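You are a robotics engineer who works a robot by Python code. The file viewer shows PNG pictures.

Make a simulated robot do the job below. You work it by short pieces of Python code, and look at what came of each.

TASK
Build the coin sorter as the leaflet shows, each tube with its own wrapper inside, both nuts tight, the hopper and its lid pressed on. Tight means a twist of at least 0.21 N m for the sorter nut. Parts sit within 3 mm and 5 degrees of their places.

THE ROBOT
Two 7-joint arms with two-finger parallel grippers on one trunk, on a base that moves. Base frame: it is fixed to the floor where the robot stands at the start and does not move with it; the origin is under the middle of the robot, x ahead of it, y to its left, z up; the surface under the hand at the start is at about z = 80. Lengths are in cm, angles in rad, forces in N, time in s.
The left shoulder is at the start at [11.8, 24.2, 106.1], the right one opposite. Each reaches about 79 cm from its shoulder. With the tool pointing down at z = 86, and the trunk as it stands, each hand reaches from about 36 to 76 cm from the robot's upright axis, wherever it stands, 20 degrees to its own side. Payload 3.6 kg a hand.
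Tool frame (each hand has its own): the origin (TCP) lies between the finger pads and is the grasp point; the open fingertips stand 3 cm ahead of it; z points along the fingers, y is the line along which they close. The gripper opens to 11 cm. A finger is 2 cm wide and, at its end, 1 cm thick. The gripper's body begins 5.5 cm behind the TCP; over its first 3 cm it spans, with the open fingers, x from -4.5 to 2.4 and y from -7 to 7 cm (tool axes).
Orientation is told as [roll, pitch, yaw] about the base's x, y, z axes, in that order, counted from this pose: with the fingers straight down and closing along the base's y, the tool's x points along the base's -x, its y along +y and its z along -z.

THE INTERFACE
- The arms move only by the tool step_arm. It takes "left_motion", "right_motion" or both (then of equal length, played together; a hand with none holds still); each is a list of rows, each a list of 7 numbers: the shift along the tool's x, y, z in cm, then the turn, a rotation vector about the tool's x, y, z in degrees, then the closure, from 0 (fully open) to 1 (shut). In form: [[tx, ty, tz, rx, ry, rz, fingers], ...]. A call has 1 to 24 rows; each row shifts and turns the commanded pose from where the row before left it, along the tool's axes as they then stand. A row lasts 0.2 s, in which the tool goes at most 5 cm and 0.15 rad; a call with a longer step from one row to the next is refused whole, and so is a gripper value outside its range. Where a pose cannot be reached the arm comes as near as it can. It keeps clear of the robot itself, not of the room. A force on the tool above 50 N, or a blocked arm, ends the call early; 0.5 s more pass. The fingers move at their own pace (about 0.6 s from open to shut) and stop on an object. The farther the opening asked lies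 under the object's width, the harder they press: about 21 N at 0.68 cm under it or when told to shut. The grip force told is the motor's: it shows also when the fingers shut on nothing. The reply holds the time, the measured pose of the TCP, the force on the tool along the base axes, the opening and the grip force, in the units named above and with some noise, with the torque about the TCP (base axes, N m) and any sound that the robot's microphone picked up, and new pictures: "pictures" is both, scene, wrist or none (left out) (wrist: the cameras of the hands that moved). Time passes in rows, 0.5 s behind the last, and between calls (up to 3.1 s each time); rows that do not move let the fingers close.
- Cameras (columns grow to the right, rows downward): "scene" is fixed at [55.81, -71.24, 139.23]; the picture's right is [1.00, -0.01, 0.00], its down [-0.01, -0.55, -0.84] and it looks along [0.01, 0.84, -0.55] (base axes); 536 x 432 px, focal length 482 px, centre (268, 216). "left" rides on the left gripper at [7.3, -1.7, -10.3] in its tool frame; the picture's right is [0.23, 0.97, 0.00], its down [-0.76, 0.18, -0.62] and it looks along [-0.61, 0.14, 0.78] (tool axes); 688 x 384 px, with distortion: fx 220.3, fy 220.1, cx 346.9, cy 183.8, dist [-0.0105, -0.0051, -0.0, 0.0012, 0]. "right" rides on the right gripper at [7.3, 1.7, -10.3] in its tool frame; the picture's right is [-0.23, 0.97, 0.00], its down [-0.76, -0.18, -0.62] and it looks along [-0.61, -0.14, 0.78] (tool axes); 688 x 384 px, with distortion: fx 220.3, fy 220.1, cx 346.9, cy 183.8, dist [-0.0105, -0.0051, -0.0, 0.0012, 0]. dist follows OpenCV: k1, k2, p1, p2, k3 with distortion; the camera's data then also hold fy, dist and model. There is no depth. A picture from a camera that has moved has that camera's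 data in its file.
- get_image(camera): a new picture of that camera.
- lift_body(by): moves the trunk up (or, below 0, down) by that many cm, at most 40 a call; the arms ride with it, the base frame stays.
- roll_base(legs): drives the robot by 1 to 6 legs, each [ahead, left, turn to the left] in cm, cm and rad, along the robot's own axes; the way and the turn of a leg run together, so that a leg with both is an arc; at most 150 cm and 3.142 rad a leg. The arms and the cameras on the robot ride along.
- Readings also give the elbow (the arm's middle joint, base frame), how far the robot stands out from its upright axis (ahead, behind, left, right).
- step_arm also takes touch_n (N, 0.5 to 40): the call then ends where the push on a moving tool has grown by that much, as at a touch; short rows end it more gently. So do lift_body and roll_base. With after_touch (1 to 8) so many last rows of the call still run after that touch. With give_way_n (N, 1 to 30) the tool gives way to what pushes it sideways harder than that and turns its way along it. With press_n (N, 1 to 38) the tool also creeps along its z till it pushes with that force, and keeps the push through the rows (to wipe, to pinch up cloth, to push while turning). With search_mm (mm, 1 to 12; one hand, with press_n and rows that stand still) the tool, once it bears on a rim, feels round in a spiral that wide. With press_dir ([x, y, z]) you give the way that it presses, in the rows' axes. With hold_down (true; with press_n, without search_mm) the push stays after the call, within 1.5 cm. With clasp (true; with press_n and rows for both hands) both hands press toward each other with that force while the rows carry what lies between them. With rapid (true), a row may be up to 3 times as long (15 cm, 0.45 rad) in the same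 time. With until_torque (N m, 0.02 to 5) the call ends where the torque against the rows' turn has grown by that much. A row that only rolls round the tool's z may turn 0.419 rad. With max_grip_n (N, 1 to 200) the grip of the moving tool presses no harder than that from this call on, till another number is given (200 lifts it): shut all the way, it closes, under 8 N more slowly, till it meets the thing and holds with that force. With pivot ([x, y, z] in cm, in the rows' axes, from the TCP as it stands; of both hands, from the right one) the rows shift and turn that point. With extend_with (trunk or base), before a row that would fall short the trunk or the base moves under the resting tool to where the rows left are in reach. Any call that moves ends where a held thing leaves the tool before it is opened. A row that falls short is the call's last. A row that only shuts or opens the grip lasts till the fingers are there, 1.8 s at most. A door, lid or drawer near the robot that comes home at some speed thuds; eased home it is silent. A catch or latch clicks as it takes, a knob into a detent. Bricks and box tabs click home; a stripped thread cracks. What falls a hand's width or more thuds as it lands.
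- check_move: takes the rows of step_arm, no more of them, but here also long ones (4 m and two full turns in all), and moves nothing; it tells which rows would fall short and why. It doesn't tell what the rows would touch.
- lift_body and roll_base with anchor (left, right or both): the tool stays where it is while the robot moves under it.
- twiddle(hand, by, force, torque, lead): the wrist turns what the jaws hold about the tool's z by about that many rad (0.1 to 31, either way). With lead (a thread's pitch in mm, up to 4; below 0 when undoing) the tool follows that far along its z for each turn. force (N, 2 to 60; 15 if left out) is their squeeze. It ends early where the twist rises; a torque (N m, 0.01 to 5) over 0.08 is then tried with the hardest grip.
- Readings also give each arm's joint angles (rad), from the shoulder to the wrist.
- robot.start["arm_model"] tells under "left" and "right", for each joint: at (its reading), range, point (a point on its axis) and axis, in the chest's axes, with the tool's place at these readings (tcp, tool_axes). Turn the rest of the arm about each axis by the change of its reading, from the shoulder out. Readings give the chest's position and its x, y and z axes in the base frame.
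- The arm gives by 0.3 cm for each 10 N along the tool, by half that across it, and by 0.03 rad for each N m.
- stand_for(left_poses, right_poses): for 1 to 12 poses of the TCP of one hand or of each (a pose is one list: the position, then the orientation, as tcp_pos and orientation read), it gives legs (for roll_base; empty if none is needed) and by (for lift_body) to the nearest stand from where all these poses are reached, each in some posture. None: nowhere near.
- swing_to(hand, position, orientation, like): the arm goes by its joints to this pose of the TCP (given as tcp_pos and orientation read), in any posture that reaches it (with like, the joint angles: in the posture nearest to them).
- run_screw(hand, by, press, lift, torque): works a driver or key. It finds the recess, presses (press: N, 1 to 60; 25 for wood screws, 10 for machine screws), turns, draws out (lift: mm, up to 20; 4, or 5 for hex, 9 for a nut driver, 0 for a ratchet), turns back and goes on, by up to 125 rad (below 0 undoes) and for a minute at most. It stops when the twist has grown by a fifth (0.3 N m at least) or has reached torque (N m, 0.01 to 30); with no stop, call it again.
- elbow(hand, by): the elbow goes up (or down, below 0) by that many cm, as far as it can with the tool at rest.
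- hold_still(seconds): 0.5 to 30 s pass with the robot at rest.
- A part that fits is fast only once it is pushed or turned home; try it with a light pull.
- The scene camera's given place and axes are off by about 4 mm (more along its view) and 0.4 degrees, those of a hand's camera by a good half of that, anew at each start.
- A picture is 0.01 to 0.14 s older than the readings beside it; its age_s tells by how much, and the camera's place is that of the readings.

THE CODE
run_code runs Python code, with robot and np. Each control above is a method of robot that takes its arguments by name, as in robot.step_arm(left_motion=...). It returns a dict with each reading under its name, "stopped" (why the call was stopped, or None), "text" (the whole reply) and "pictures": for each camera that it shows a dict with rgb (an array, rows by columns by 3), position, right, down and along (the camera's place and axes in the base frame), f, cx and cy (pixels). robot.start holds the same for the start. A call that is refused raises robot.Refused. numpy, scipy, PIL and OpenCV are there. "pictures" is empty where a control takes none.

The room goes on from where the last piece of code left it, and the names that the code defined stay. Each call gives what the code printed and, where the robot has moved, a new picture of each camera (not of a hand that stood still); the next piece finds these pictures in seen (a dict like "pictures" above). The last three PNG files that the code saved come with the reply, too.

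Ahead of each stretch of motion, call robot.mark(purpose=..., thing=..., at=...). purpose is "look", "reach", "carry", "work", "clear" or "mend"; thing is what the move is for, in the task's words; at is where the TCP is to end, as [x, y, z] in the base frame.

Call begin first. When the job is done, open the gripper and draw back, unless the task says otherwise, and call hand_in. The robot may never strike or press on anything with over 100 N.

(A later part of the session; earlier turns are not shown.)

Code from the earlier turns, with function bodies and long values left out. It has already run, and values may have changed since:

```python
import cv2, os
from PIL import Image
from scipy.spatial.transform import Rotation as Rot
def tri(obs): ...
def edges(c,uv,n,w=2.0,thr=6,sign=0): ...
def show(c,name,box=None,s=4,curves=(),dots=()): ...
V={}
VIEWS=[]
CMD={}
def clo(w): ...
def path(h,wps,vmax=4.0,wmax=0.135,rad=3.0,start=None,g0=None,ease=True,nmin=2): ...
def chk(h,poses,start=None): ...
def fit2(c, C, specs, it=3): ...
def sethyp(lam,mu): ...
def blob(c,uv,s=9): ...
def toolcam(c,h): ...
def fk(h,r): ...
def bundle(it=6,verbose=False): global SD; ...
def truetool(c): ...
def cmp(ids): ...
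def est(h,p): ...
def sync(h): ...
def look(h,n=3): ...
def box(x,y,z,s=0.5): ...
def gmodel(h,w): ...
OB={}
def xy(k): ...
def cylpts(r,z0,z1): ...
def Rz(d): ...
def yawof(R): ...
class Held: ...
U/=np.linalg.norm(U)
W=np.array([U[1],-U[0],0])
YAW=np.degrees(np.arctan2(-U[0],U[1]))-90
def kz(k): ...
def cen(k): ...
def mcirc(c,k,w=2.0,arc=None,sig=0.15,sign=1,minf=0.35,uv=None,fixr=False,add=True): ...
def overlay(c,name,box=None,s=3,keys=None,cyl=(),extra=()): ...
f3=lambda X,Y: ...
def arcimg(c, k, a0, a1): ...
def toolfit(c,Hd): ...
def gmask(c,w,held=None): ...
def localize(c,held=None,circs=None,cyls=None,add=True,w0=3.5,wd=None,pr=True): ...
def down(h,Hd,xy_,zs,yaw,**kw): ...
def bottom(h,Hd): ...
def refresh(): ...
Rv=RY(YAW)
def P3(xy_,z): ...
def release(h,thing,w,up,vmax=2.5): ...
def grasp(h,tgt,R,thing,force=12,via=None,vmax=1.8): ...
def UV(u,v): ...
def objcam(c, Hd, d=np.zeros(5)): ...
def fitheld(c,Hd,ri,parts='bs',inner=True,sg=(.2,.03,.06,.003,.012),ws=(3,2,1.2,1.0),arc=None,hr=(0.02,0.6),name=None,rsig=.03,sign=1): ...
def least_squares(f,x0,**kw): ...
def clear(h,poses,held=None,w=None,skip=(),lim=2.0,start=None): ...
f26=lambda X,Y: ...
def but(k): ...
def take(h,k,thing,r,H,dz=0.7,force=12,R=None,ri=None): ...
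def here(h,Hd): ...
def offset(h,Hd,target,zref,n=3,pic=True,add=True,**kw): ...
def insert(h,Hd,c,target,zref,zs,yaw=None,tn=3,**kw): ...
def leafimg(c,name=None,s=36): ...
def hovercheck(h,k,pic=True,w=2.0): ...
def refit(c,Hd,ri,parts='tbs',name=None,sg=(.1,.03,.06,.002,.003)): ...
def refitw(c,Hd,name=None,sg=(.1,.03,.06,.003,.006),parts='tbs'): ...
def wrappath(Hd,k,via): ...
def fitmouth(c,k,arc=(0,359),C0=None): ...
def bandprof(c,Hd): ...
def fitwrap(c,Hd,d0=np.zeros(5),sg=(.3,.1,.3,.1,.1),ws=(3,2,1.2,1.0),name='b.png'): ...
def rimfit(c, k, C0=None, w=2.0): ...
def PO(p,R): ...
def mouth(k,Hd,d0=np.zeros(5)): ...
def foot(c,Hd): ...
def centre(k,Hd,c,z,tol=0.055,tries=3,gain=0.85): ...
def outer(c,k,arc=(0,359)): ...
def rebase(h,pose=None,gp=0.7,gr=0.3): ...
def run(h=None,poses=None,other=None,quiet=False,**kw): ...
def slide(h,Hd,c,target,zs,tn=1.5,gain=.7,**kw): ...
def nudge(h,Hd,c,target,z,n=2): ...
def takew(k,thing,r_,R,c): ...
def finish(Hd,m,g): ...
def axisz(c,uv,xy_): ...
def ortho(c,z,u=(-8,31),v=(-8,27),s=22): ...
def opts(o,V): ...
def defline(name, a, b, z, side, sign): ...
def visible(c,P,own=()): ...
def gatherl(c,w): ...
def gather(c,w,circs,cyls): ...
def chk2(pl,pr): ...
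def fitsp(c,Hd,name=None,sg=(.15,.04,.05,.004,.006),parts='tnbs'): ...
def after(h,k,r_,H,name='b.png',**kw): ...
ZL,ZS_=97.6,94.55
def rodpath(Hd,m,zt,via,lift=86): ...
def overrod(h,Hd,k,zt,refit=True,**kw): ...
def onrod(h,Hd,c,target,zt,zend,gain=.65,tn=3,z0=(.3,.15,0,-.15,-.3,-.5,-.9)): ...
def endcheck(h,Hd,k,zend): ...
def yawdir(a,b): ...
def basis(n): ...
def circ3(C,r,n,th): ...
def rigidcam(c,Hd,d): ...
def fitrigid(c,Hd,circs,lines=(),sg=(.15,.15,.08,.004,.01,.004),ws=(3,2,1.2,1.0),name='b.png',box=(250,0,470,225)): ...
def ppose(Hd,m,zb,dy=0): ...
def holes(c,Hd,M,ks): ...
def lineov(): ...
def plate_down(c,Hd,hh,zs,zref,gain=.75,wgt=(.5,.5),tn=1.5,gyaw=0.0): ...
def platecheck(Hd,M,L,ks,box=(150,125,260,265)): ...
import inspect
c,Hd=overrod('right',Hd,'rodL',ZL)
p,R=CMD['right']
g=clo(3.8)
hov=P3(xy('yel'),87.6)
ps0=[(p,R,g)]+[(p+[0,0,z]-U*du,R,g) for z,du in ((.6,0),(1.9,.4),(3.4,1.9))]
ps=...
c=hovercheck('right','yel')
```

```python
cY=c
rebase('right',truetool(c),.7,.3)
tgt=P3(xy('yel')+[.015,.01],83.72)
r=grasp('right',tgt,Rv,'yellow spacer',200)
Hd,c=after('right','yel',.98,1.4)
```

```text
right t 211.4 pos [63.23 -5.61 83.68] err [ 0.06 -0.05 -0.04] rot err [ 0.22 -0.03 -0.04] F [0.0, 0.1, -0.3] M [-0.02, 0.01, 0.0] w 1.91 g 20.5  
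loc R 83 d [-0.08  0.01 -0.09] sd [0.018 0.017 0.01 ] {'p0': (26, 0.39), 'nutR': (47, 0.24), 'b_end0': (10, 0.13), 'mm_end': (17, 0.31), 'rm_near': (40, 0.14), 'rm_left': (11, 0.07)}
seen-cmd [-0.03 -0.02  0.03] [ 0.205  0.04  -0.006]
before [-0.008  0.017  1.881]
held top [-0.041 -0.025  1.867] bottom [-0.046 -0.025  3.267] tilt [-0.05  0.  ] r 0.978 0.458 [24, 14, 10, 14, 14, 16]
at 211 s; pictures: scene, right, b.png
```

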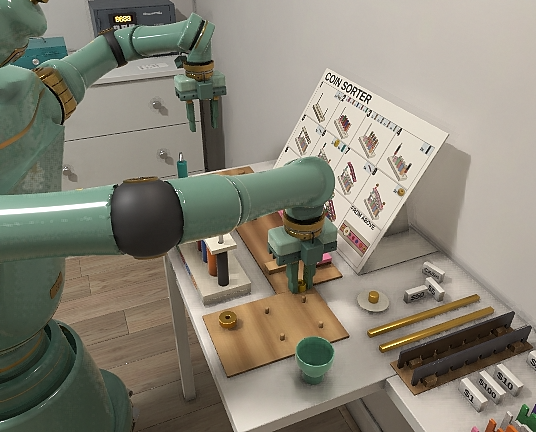

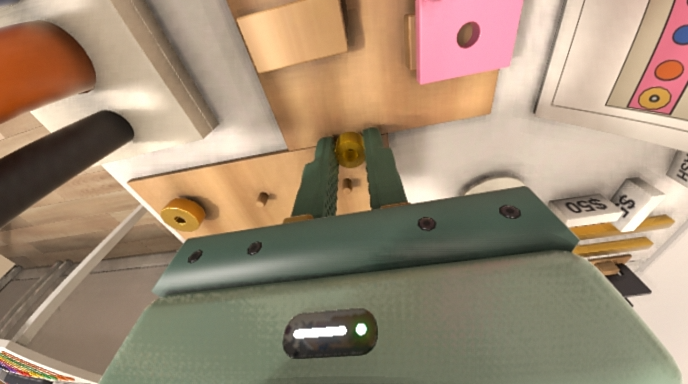

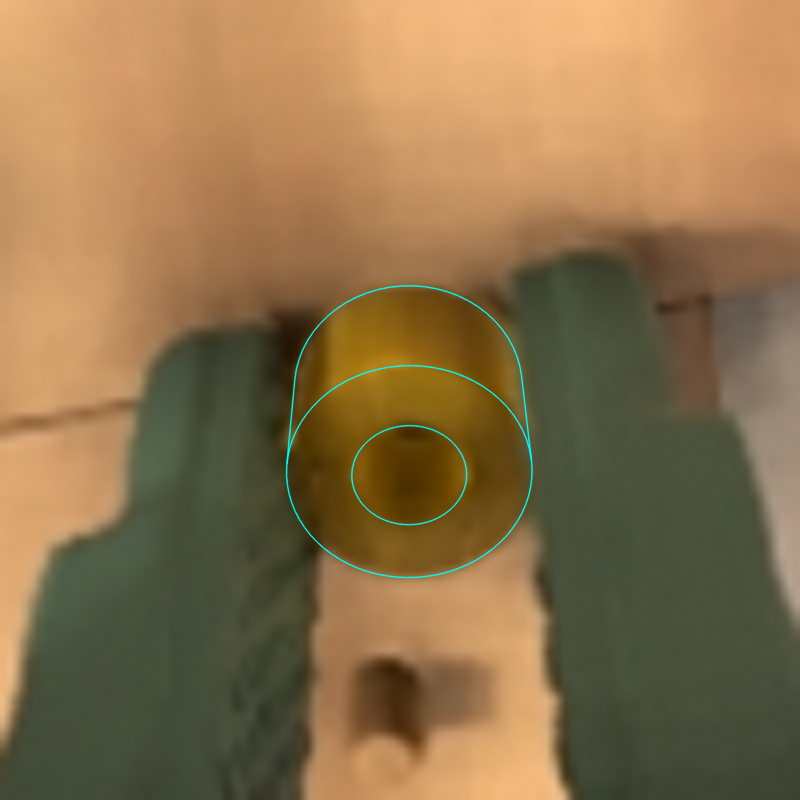

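```python
ps=rodpath(Hd,xy('rodS'),ZS_,[(-4.2,9.5,92),(-1.5,3.2,96.8)],lift=84.5)
clear('right',ps,Hd.pts,w=1.93)
robot.mark(purpose='carry',thing='yellow spacer',at=Hd.pose(xy('rodS'),91.3,YAW)[0].tolist())
r=run('right',ps)
c,Hd=overrod('right',Hd,'rodS',ZS_)
```

```text
clearance {'zmin/fing': 81.13, 'rodS/held': 0.5, 'rodS/fing': 0.94}
right t 213.9 pos [49.37 -5.8  98.29] err [-0.02 -0.01 -0.02] rot err [ 0.04 -0.02  0.06] F [0.0, 0.1, 0.1] M [-0.02, 0.0, 0.03] w 1.89 g 20.7  
loc R 84 d [-0.    0.01  0.  ] sd [0.028 0.03  0.032] {'p0': (32, 0.07), 'b_far': (13, 0.06), 'mm_near': (13, 0.11), 'mm_end': (40, 0.1), 'rm_near': (16, 0.04), 'rm_far': (40, 0.13), 'rm_end': (20, 0.15)}
held top [-0.04  -0.024  1.867] bottom [-0.044 -0.023  3.267] tilt [-0.02  0.05] r 0.974 0.451 [28, 14, 12, 16, 8, 14]
foot-rod [-0.017 -0.012  0.48 ] u,v -0.004 -0.02 tilt [-0.01 -0.09] seen-cmd [-0.02 -0.02 -0.02]
at 214 s; pictures: scene, right, a.png
```

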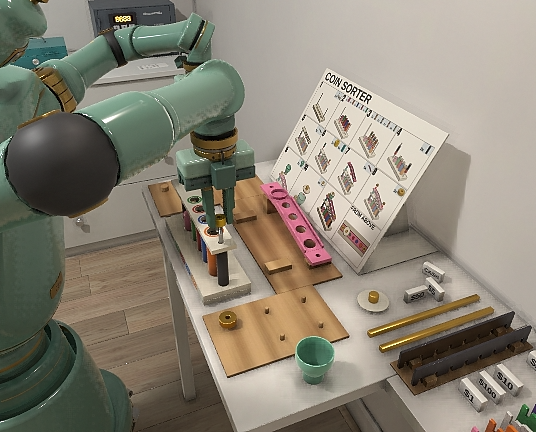

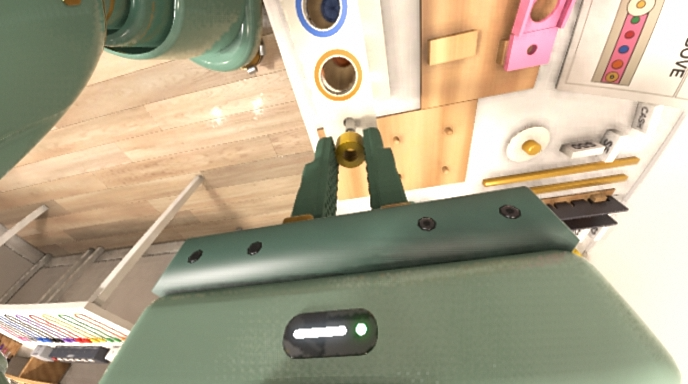

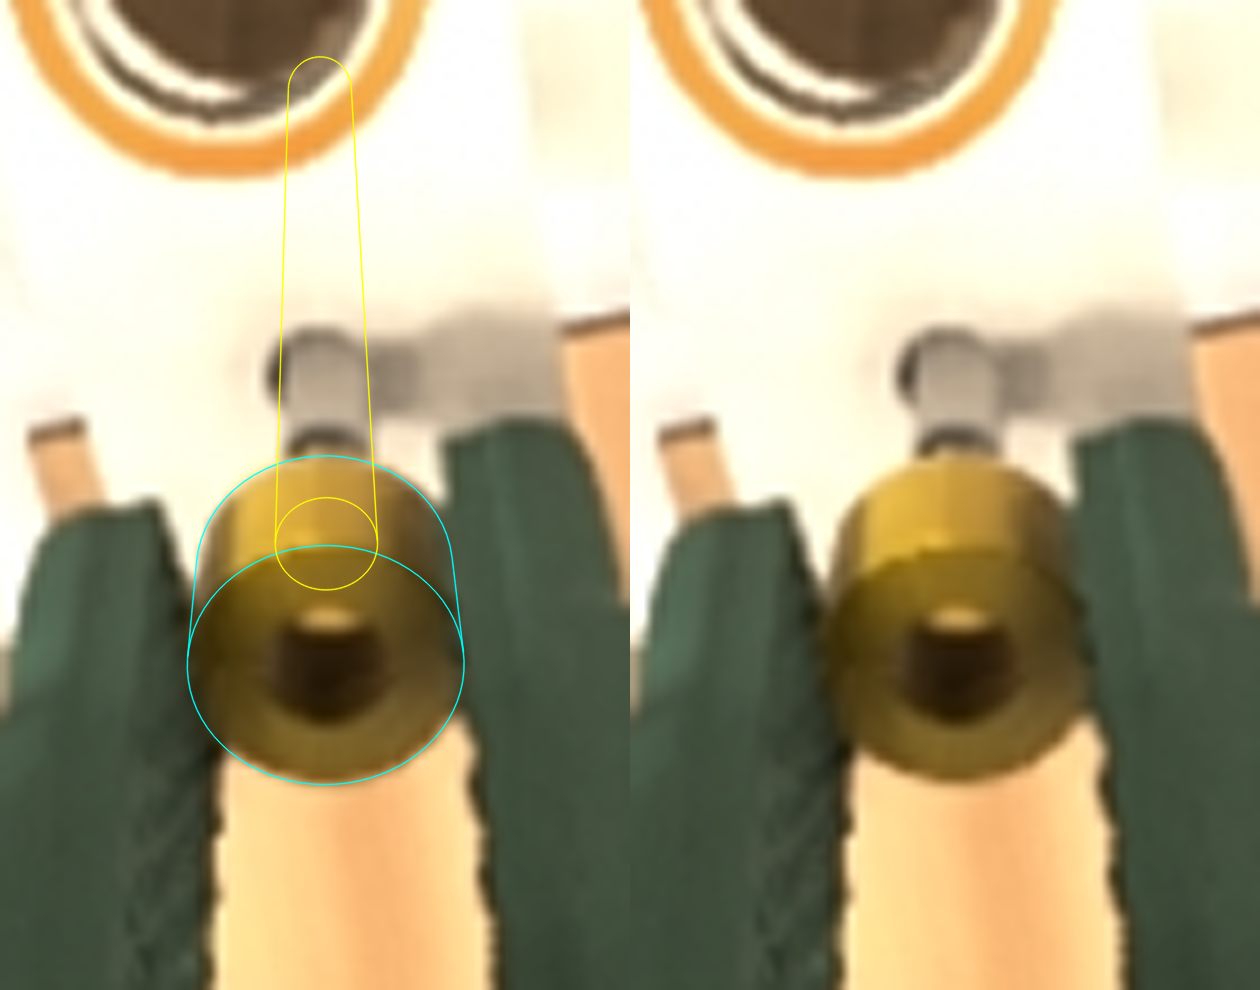

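```python
cS84=c
r=onrod('right',Hd,c,xy('rodS')-.01*W[:2],ZS_,91.3,tn=2.5)
c=endcheck('right',Hd,'rodS',91.3)
```

```text
right t 217.6 pos [49.34 -5.87 94.67] err [-0.04 -0.07 -0.  ] rot err [-0.01 -0.09  0.03] F [1.1, 0.4, -0.1] M [0.0, -0.05, 0.02] w 1.89 g 21.4 STOP stopped in row 16 (right hand): the force on the tool changed by as much as was asked; the commanded pose now lies on the row's line, as far along as the tool got
foot [-0.08  0.    0.01] top [-0.08 -0.    1.41] seen-cmd [-0.08 -0.   -0.1 ]
at 218 s; pictures: scene, right, a.png
```

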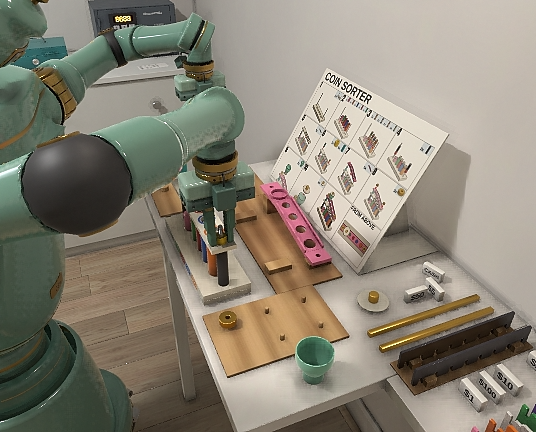

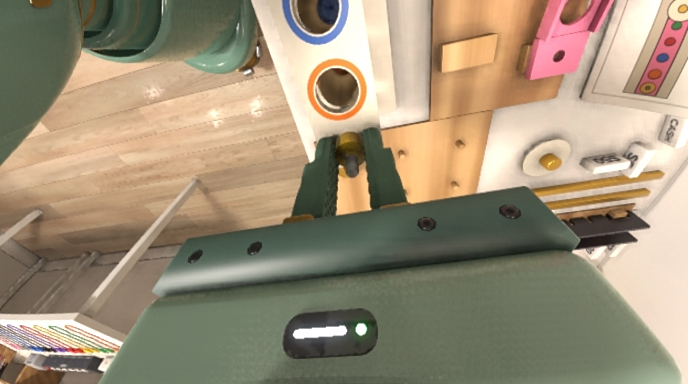

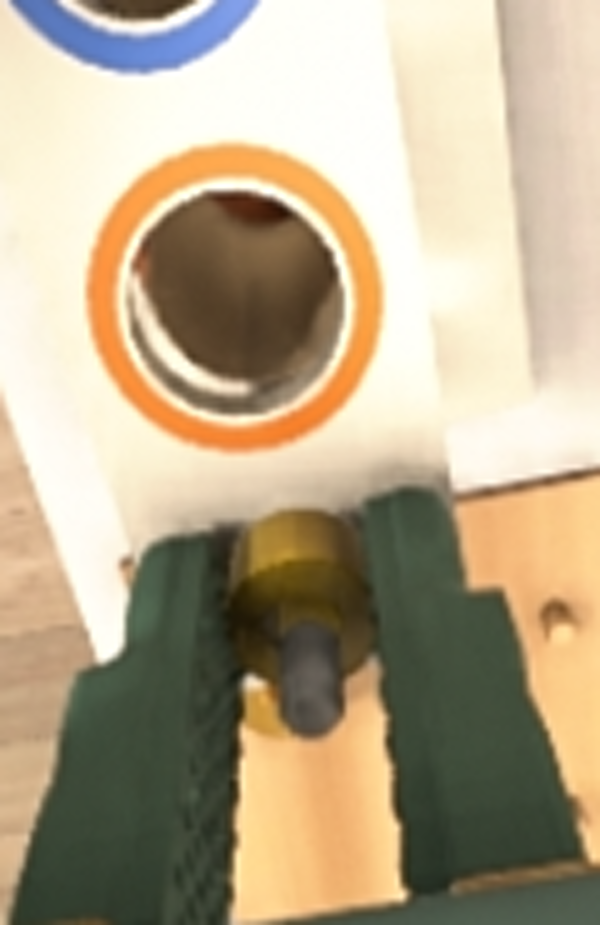

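```python
cS85=c
print(type(VIEWS),len(VIEWS))
def rampbox(c,m=12):
    P=np.array([P3(UV(u,v),z) for u in (-2.2,11,25) for v in (16.7,22) for z in (82+max(u,0)/25*2.5,83.5+max(u,0)/25*3)])
    uv=c.proj(P); ok=((P-c.t)@c.R)[:,2]>1; uv=uv[ok]; return np.r_[uv.min(0)-m,uv.max(0)+m]
ims=[]
for i in (8,9,12,13,16,21,25,30,64,65):
    cc=VIEWS[i]; im=cc.rgb.copy(); cv2.putText(im,str(i)+cc.nm,(10,30),0,1,(255,0,0),2); ims.append(cv2.resize(im,(688,384)))
Image.fromarray(np.vstack([np.hstack(ims[i:i+2]) for i in range(0,6,2)])).save('a.png')
Image.fromarray(np.vstack([np.hstack(ims[i:i+2]) for i in range(6,10,2)])).save('b.png')
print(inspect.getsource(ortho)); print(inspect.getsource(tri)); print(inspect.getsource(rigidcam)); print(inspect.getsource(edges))
```

```text
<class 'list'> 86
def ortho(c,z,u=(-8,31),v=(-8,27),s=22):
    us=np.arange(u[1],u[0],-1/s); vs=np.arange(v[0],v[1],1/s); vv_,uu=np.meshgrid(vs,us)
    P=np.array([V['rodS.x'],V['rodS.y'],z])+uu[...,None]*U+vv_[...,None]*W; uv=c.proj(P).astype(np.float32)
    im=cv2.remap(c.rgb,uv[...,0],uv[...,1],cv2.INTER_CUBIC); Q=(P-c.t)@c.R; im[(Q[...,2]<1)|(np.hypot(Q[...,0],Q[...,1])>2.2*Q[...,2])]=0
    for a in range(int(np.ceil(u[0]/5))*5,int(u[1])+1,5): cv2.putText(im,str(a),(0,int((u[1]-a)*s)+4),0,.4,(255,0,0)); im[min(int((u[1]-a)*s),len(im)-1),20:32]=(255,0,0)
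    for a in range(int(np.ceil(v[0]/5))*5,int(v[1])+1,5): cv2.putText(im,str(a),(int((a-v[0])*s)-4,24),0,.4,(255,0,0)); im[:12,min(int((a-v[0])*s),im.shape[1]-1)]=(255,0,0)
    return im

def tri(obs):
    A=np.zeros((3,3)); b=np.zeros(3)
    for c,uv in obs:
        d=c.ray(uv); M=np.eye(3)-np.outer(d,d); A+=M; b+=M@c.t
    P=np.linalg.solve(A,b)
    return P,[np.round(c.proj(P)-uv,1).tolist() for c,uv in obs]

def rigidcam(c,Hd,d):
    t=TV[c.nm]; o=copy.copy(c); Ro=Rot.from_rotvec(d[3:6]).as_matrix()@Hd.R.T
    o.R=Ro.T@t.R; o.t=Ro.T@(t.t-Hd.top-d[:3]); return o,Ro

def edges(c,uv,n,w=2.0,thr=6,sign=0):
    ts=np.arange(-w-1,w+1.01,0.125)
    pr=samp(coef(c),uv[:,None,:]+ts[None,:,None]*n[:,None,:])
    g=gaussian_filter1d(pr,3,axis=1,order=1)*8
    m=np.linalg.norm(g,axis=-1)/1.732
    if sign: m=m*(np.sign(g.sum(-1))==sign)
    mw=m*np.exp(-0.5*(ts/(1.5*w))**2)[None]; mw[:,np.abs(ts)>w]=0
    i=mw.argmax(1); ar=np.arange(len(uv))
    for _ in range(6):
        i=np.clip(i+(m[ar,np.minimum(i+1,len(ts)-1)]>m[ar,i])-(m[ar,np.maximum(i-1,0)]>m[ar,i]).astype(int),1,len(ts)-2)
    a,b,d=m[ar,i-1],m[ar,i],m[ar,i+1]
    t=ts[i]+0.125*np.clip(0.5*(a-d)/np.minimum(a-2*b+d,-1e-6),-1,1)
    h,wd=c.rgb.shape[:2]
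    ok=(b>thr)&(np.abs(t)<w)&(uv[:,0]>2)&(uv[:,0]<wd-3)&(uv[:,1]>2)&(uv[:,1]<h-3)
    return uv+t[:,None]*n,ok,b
at 218 s; pictures: a.png, b.png
```

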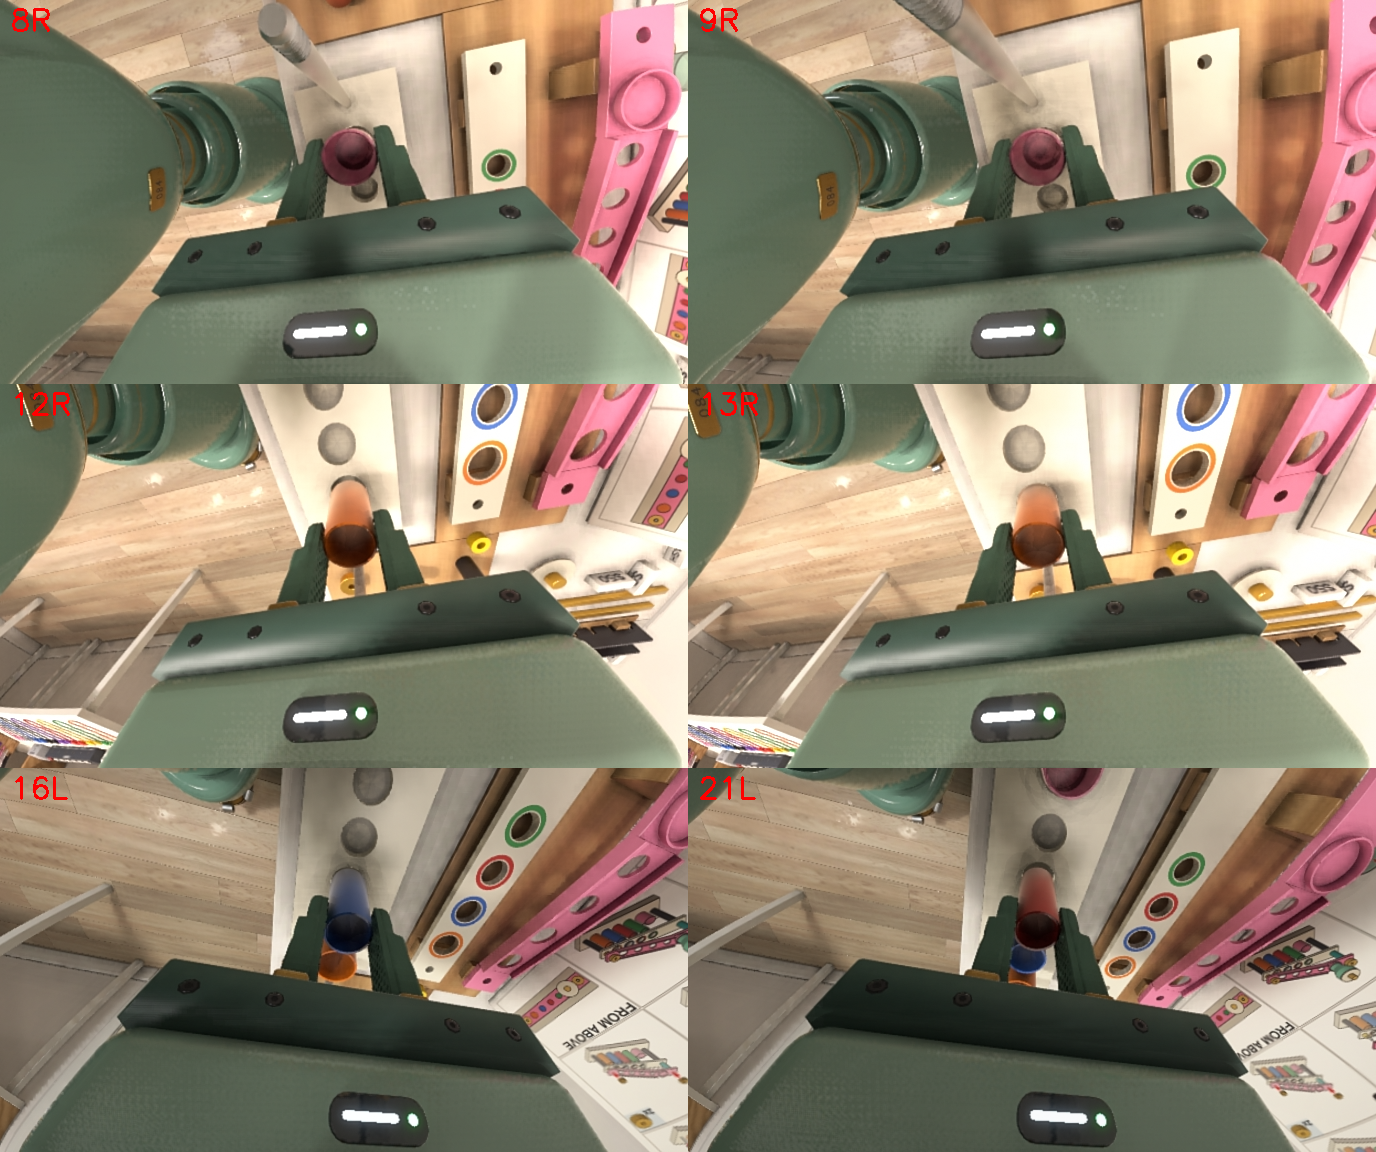

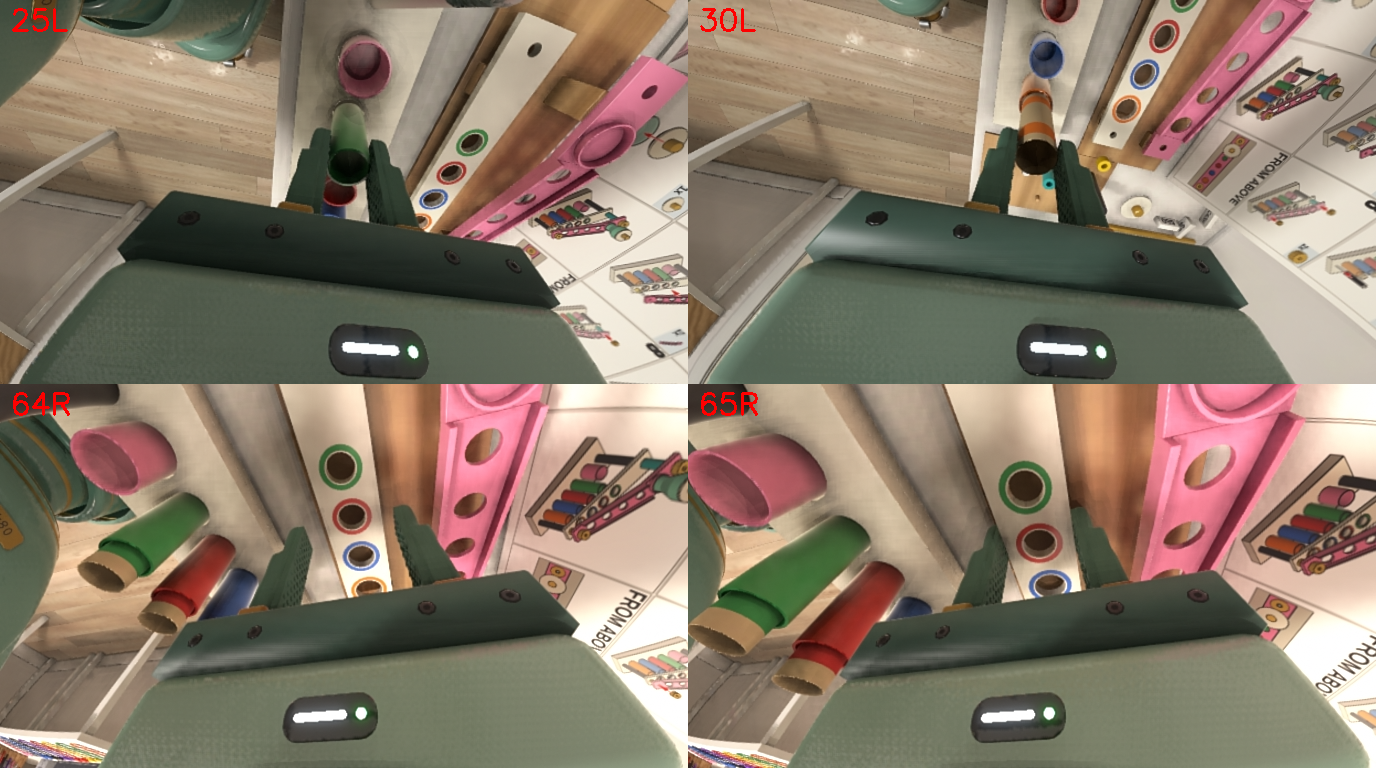

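```python
print(cen('p0'),cen('p1'),V['p0.r'],V['p1.r'])
Image.fromarray(np.hstack([show(VIEWS[64],None,(420,0,570,200),5),show(VIEWS[65],None,(440,0,630,200),5)])).save('a.png')
Image.fromarray(np.hstack([show(VIEWS[8],None,(560,0,688,300),4),show(VIEWS[81],None,(490,0,630,300),4),show(VIEWS[13],None,(530,0,688,300),4)])).save('b.png')
cs=look('scene',8); show(cs,'c.png',(250,170,350,285),10);
```

```text
[67.029  1.689 82.45 ] [58.45  23.015 85.462] 0.4678112570270588 0.4858725564625146
at 218 s; pictures: a.png, b.png, c.png
```

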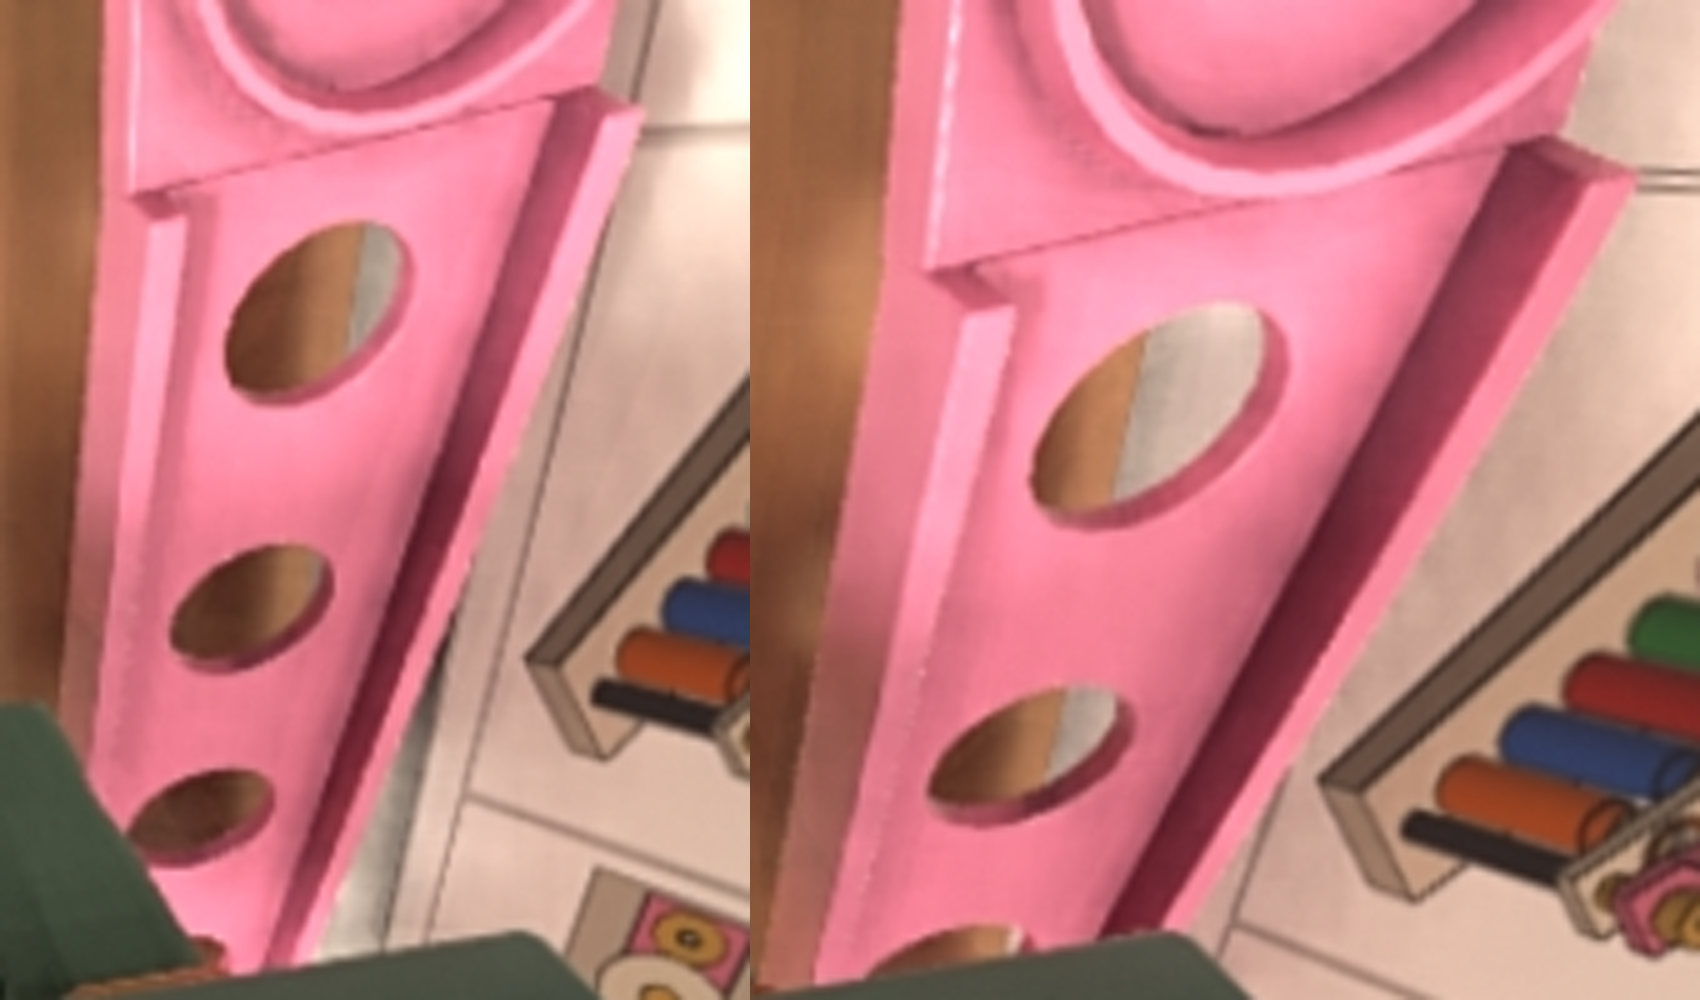

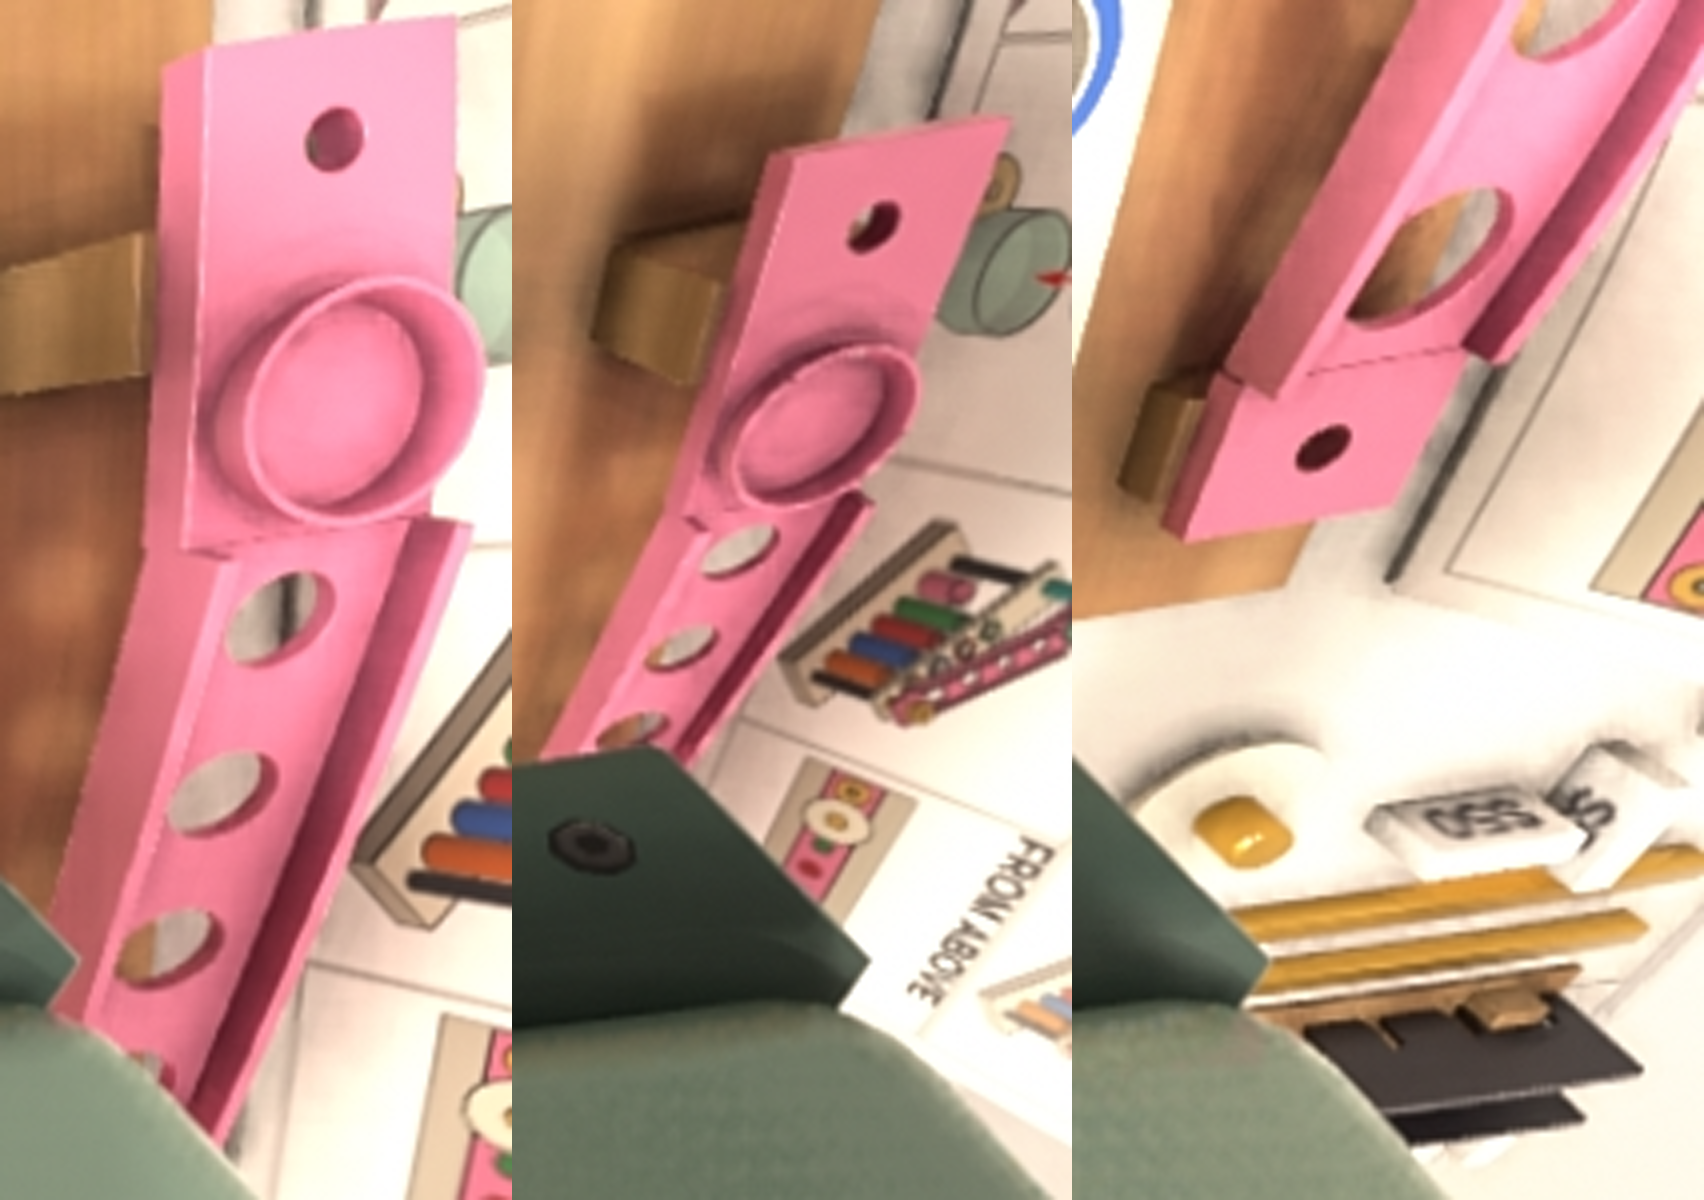

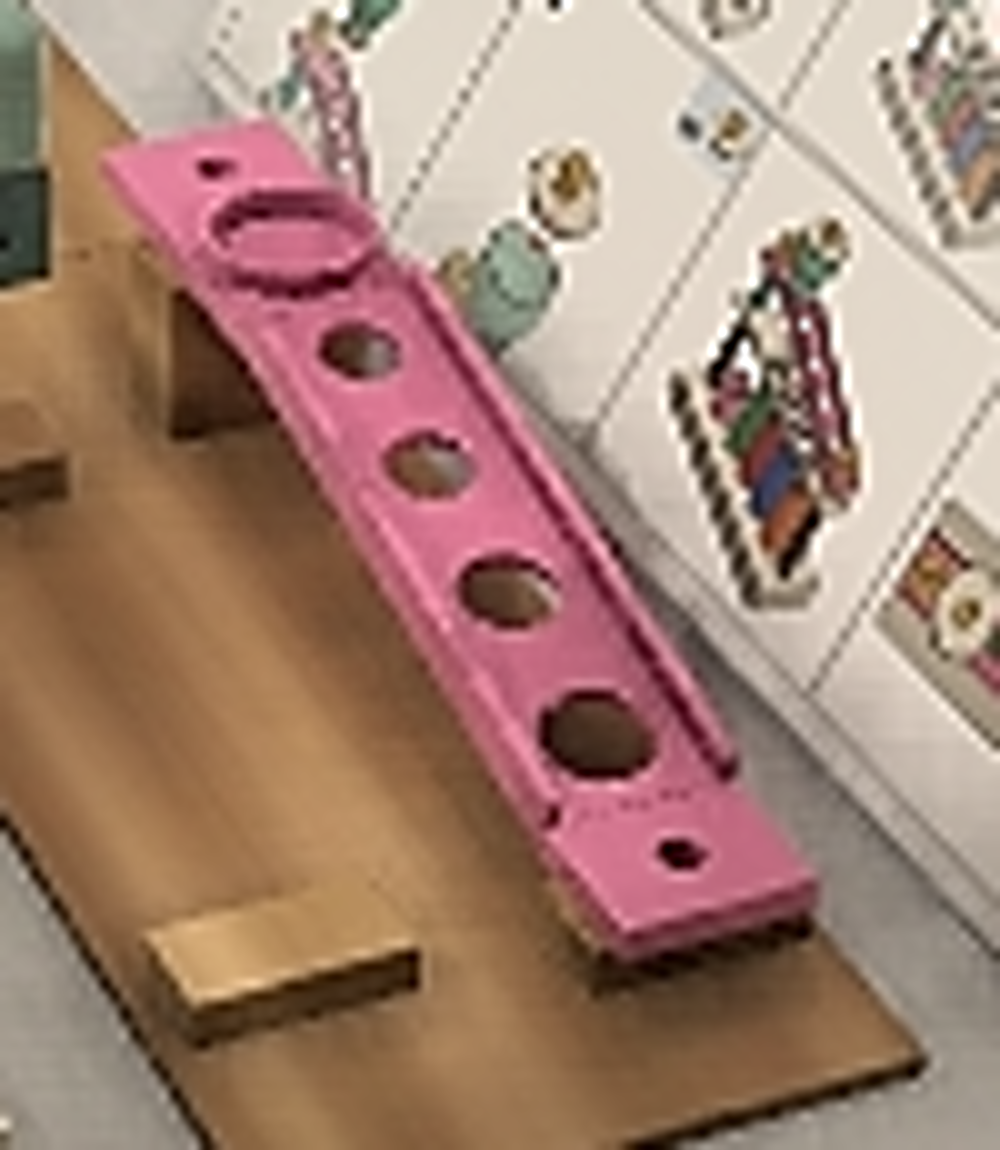

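```python
p0,p1=cen('p0'),cen('p1')
RP=dict(x=p0[0],y=p0[1],z=p0[2],yaw=np.arctan2(p1[1]-p0[1],p1[0]-p0[0]),pit=0.,rol=0.,L=23.,dz=3.,a0=1.6,a1=16.7,hw=2.2,rw=.3,rh=.7,ra=19.2,ri=1.7,ro=1.9,rz=1.0,e0=-2.,e1=25.,th=.8,rp=.47,
        h0=3.57,h1=7.69,h2=11.47,h3=15.07,r0=1.25,r1=1.1,r2=1.0,r3=.93)
def rframe(P):
    # columns: along (toward long rod), left (-v), up
    return np.array([P['x'],P['y'],P['z']]),Rot.from_euler('ZYX',[P['yaw'],P['pit'],P['rol']]).as_matrix()
def rfeat(P):
    F={}; Zv=np.array([0,0,1.]); s=np.array([P['a1']-P['a0'],0,P['dz']]); s/=np.linalg.norm(s); n=np.array([-s[2],0,s[0]])
    zf=lambda a:(a-P['a0'])/(P['a1']-P['a0'])*P['dz']
    F['p0']=('c',np.zeros(3),P['rp'],Zv); F['p1']=('c',np.array([P['L'],0,P['dz']]),P['rp'],Zv)
    for i in range(4): F['h%d'%i]=('c',np.array([P['h%d'%i],0,zf(P['h%d'%i])]),P['r%d'%i],n)
    F['ri']=('c',np.array([P['ra'],0,P['dz']+P['rz']]),P['ri'],Zv); F['ro']=('c',np.array([P['ra'],0,P['dz']+P['rz']]),P['ro'],Zv)
    A=np.array([P['a0'],0,0.]); B=np.array([P['a1'],0,P['dz']]); y=np.array([0,1.,0])
    for nm,sg in (('n',1),('f',-1)):
        o=sg*P['hw']*y
        F['lo_'+nm]=('l',np.array([P['e0'],0,0])+o,A+o); F['hi_'+nm]=('l',B+o,np.array([P['e1'],0,P['dz']])+o)
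        F['rail_o'+nm]=('l',A+o+n*P['rh'],B+o+n*P['rh']); oi=sg*(P['hw']-P['rw'])*y
        F['rail_i'+nm]=('l',A+oi+n*P['rh'],B+oi+n*P['rh']); F['rail_b'+nm]=('l',A+oi,B+oi)
    F['end0']=('l',np.array([P['e0'],P['hw'],0]),np.array([P['e0'],-P['hw'],0])); F['end1']=('l',np.array([P['e1'],P['hw'],P['dz']]),np.array([P['e1'],-P['hw'],P['dz']]))
    F['k0']=('l',A+1.5*y,A-1.5*y); F['k1']=('l',B+1.5*y,B-1.5*y)
    F['hi_bn']=('l',B+P['hw']*y-P['th']*Zv,np.array([P['e1'],P['hw'],P['dz']-P['th']])); F['lo_bn']=('l',np.array([P['e0'],P['hw'],-P['th']]),A+P['hw']*y-P['th']*Zv)
    return F
def fpts(f,t):
    return circ3(f[1],f[2],f[3],t*2*np.pi) if f[0]=='c' else f[1]+(f[2]-f[1])*t[:,None]
def rcurves(P,c=None,fr=None,keys=None):
    o,R=fr or rframe(P); out=[o+fpts(f,np.linspace(0,1,50))@R.T for k,f in rfeat(P).items() if keys is None or k in keys]
    if c is not None:
        ok=[]
        for q in out:
            Q=(q-c.t)@c.R; m=(Q[:,2]>1)&(np.hypot(Q[:,0],Q[:,1])<2.2*Q[:,2])
            if m.sum()>1: ok.append(q[m])
        out=ok
    return out
def rshow(P):
    Image.fromarray(np.hstack([show(VIEWS[64],None,(420,0,570,200),5,rcurves(P,VIEWS[64])),show(VIEWS[65],None,(440,0,630,200),5,rcurves(P,VIEWS[65]))])).save('a.png')
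    Image.fromarray(np.hstack([show(VIEWS[i],None,b,4,rcurves(P,VIEWS[i])) for i,b in ((8,(560,0,688,300)),(81,(490,0,630,300)),(13,(530,0,688,300)))])).save('b.png')
    show(cs,'c.png',(250,170,350,285),10,rcurves(P,cs))
rshow(RP)
```

```text
at 218 s; pictures: a.png, b.png, c.png
```

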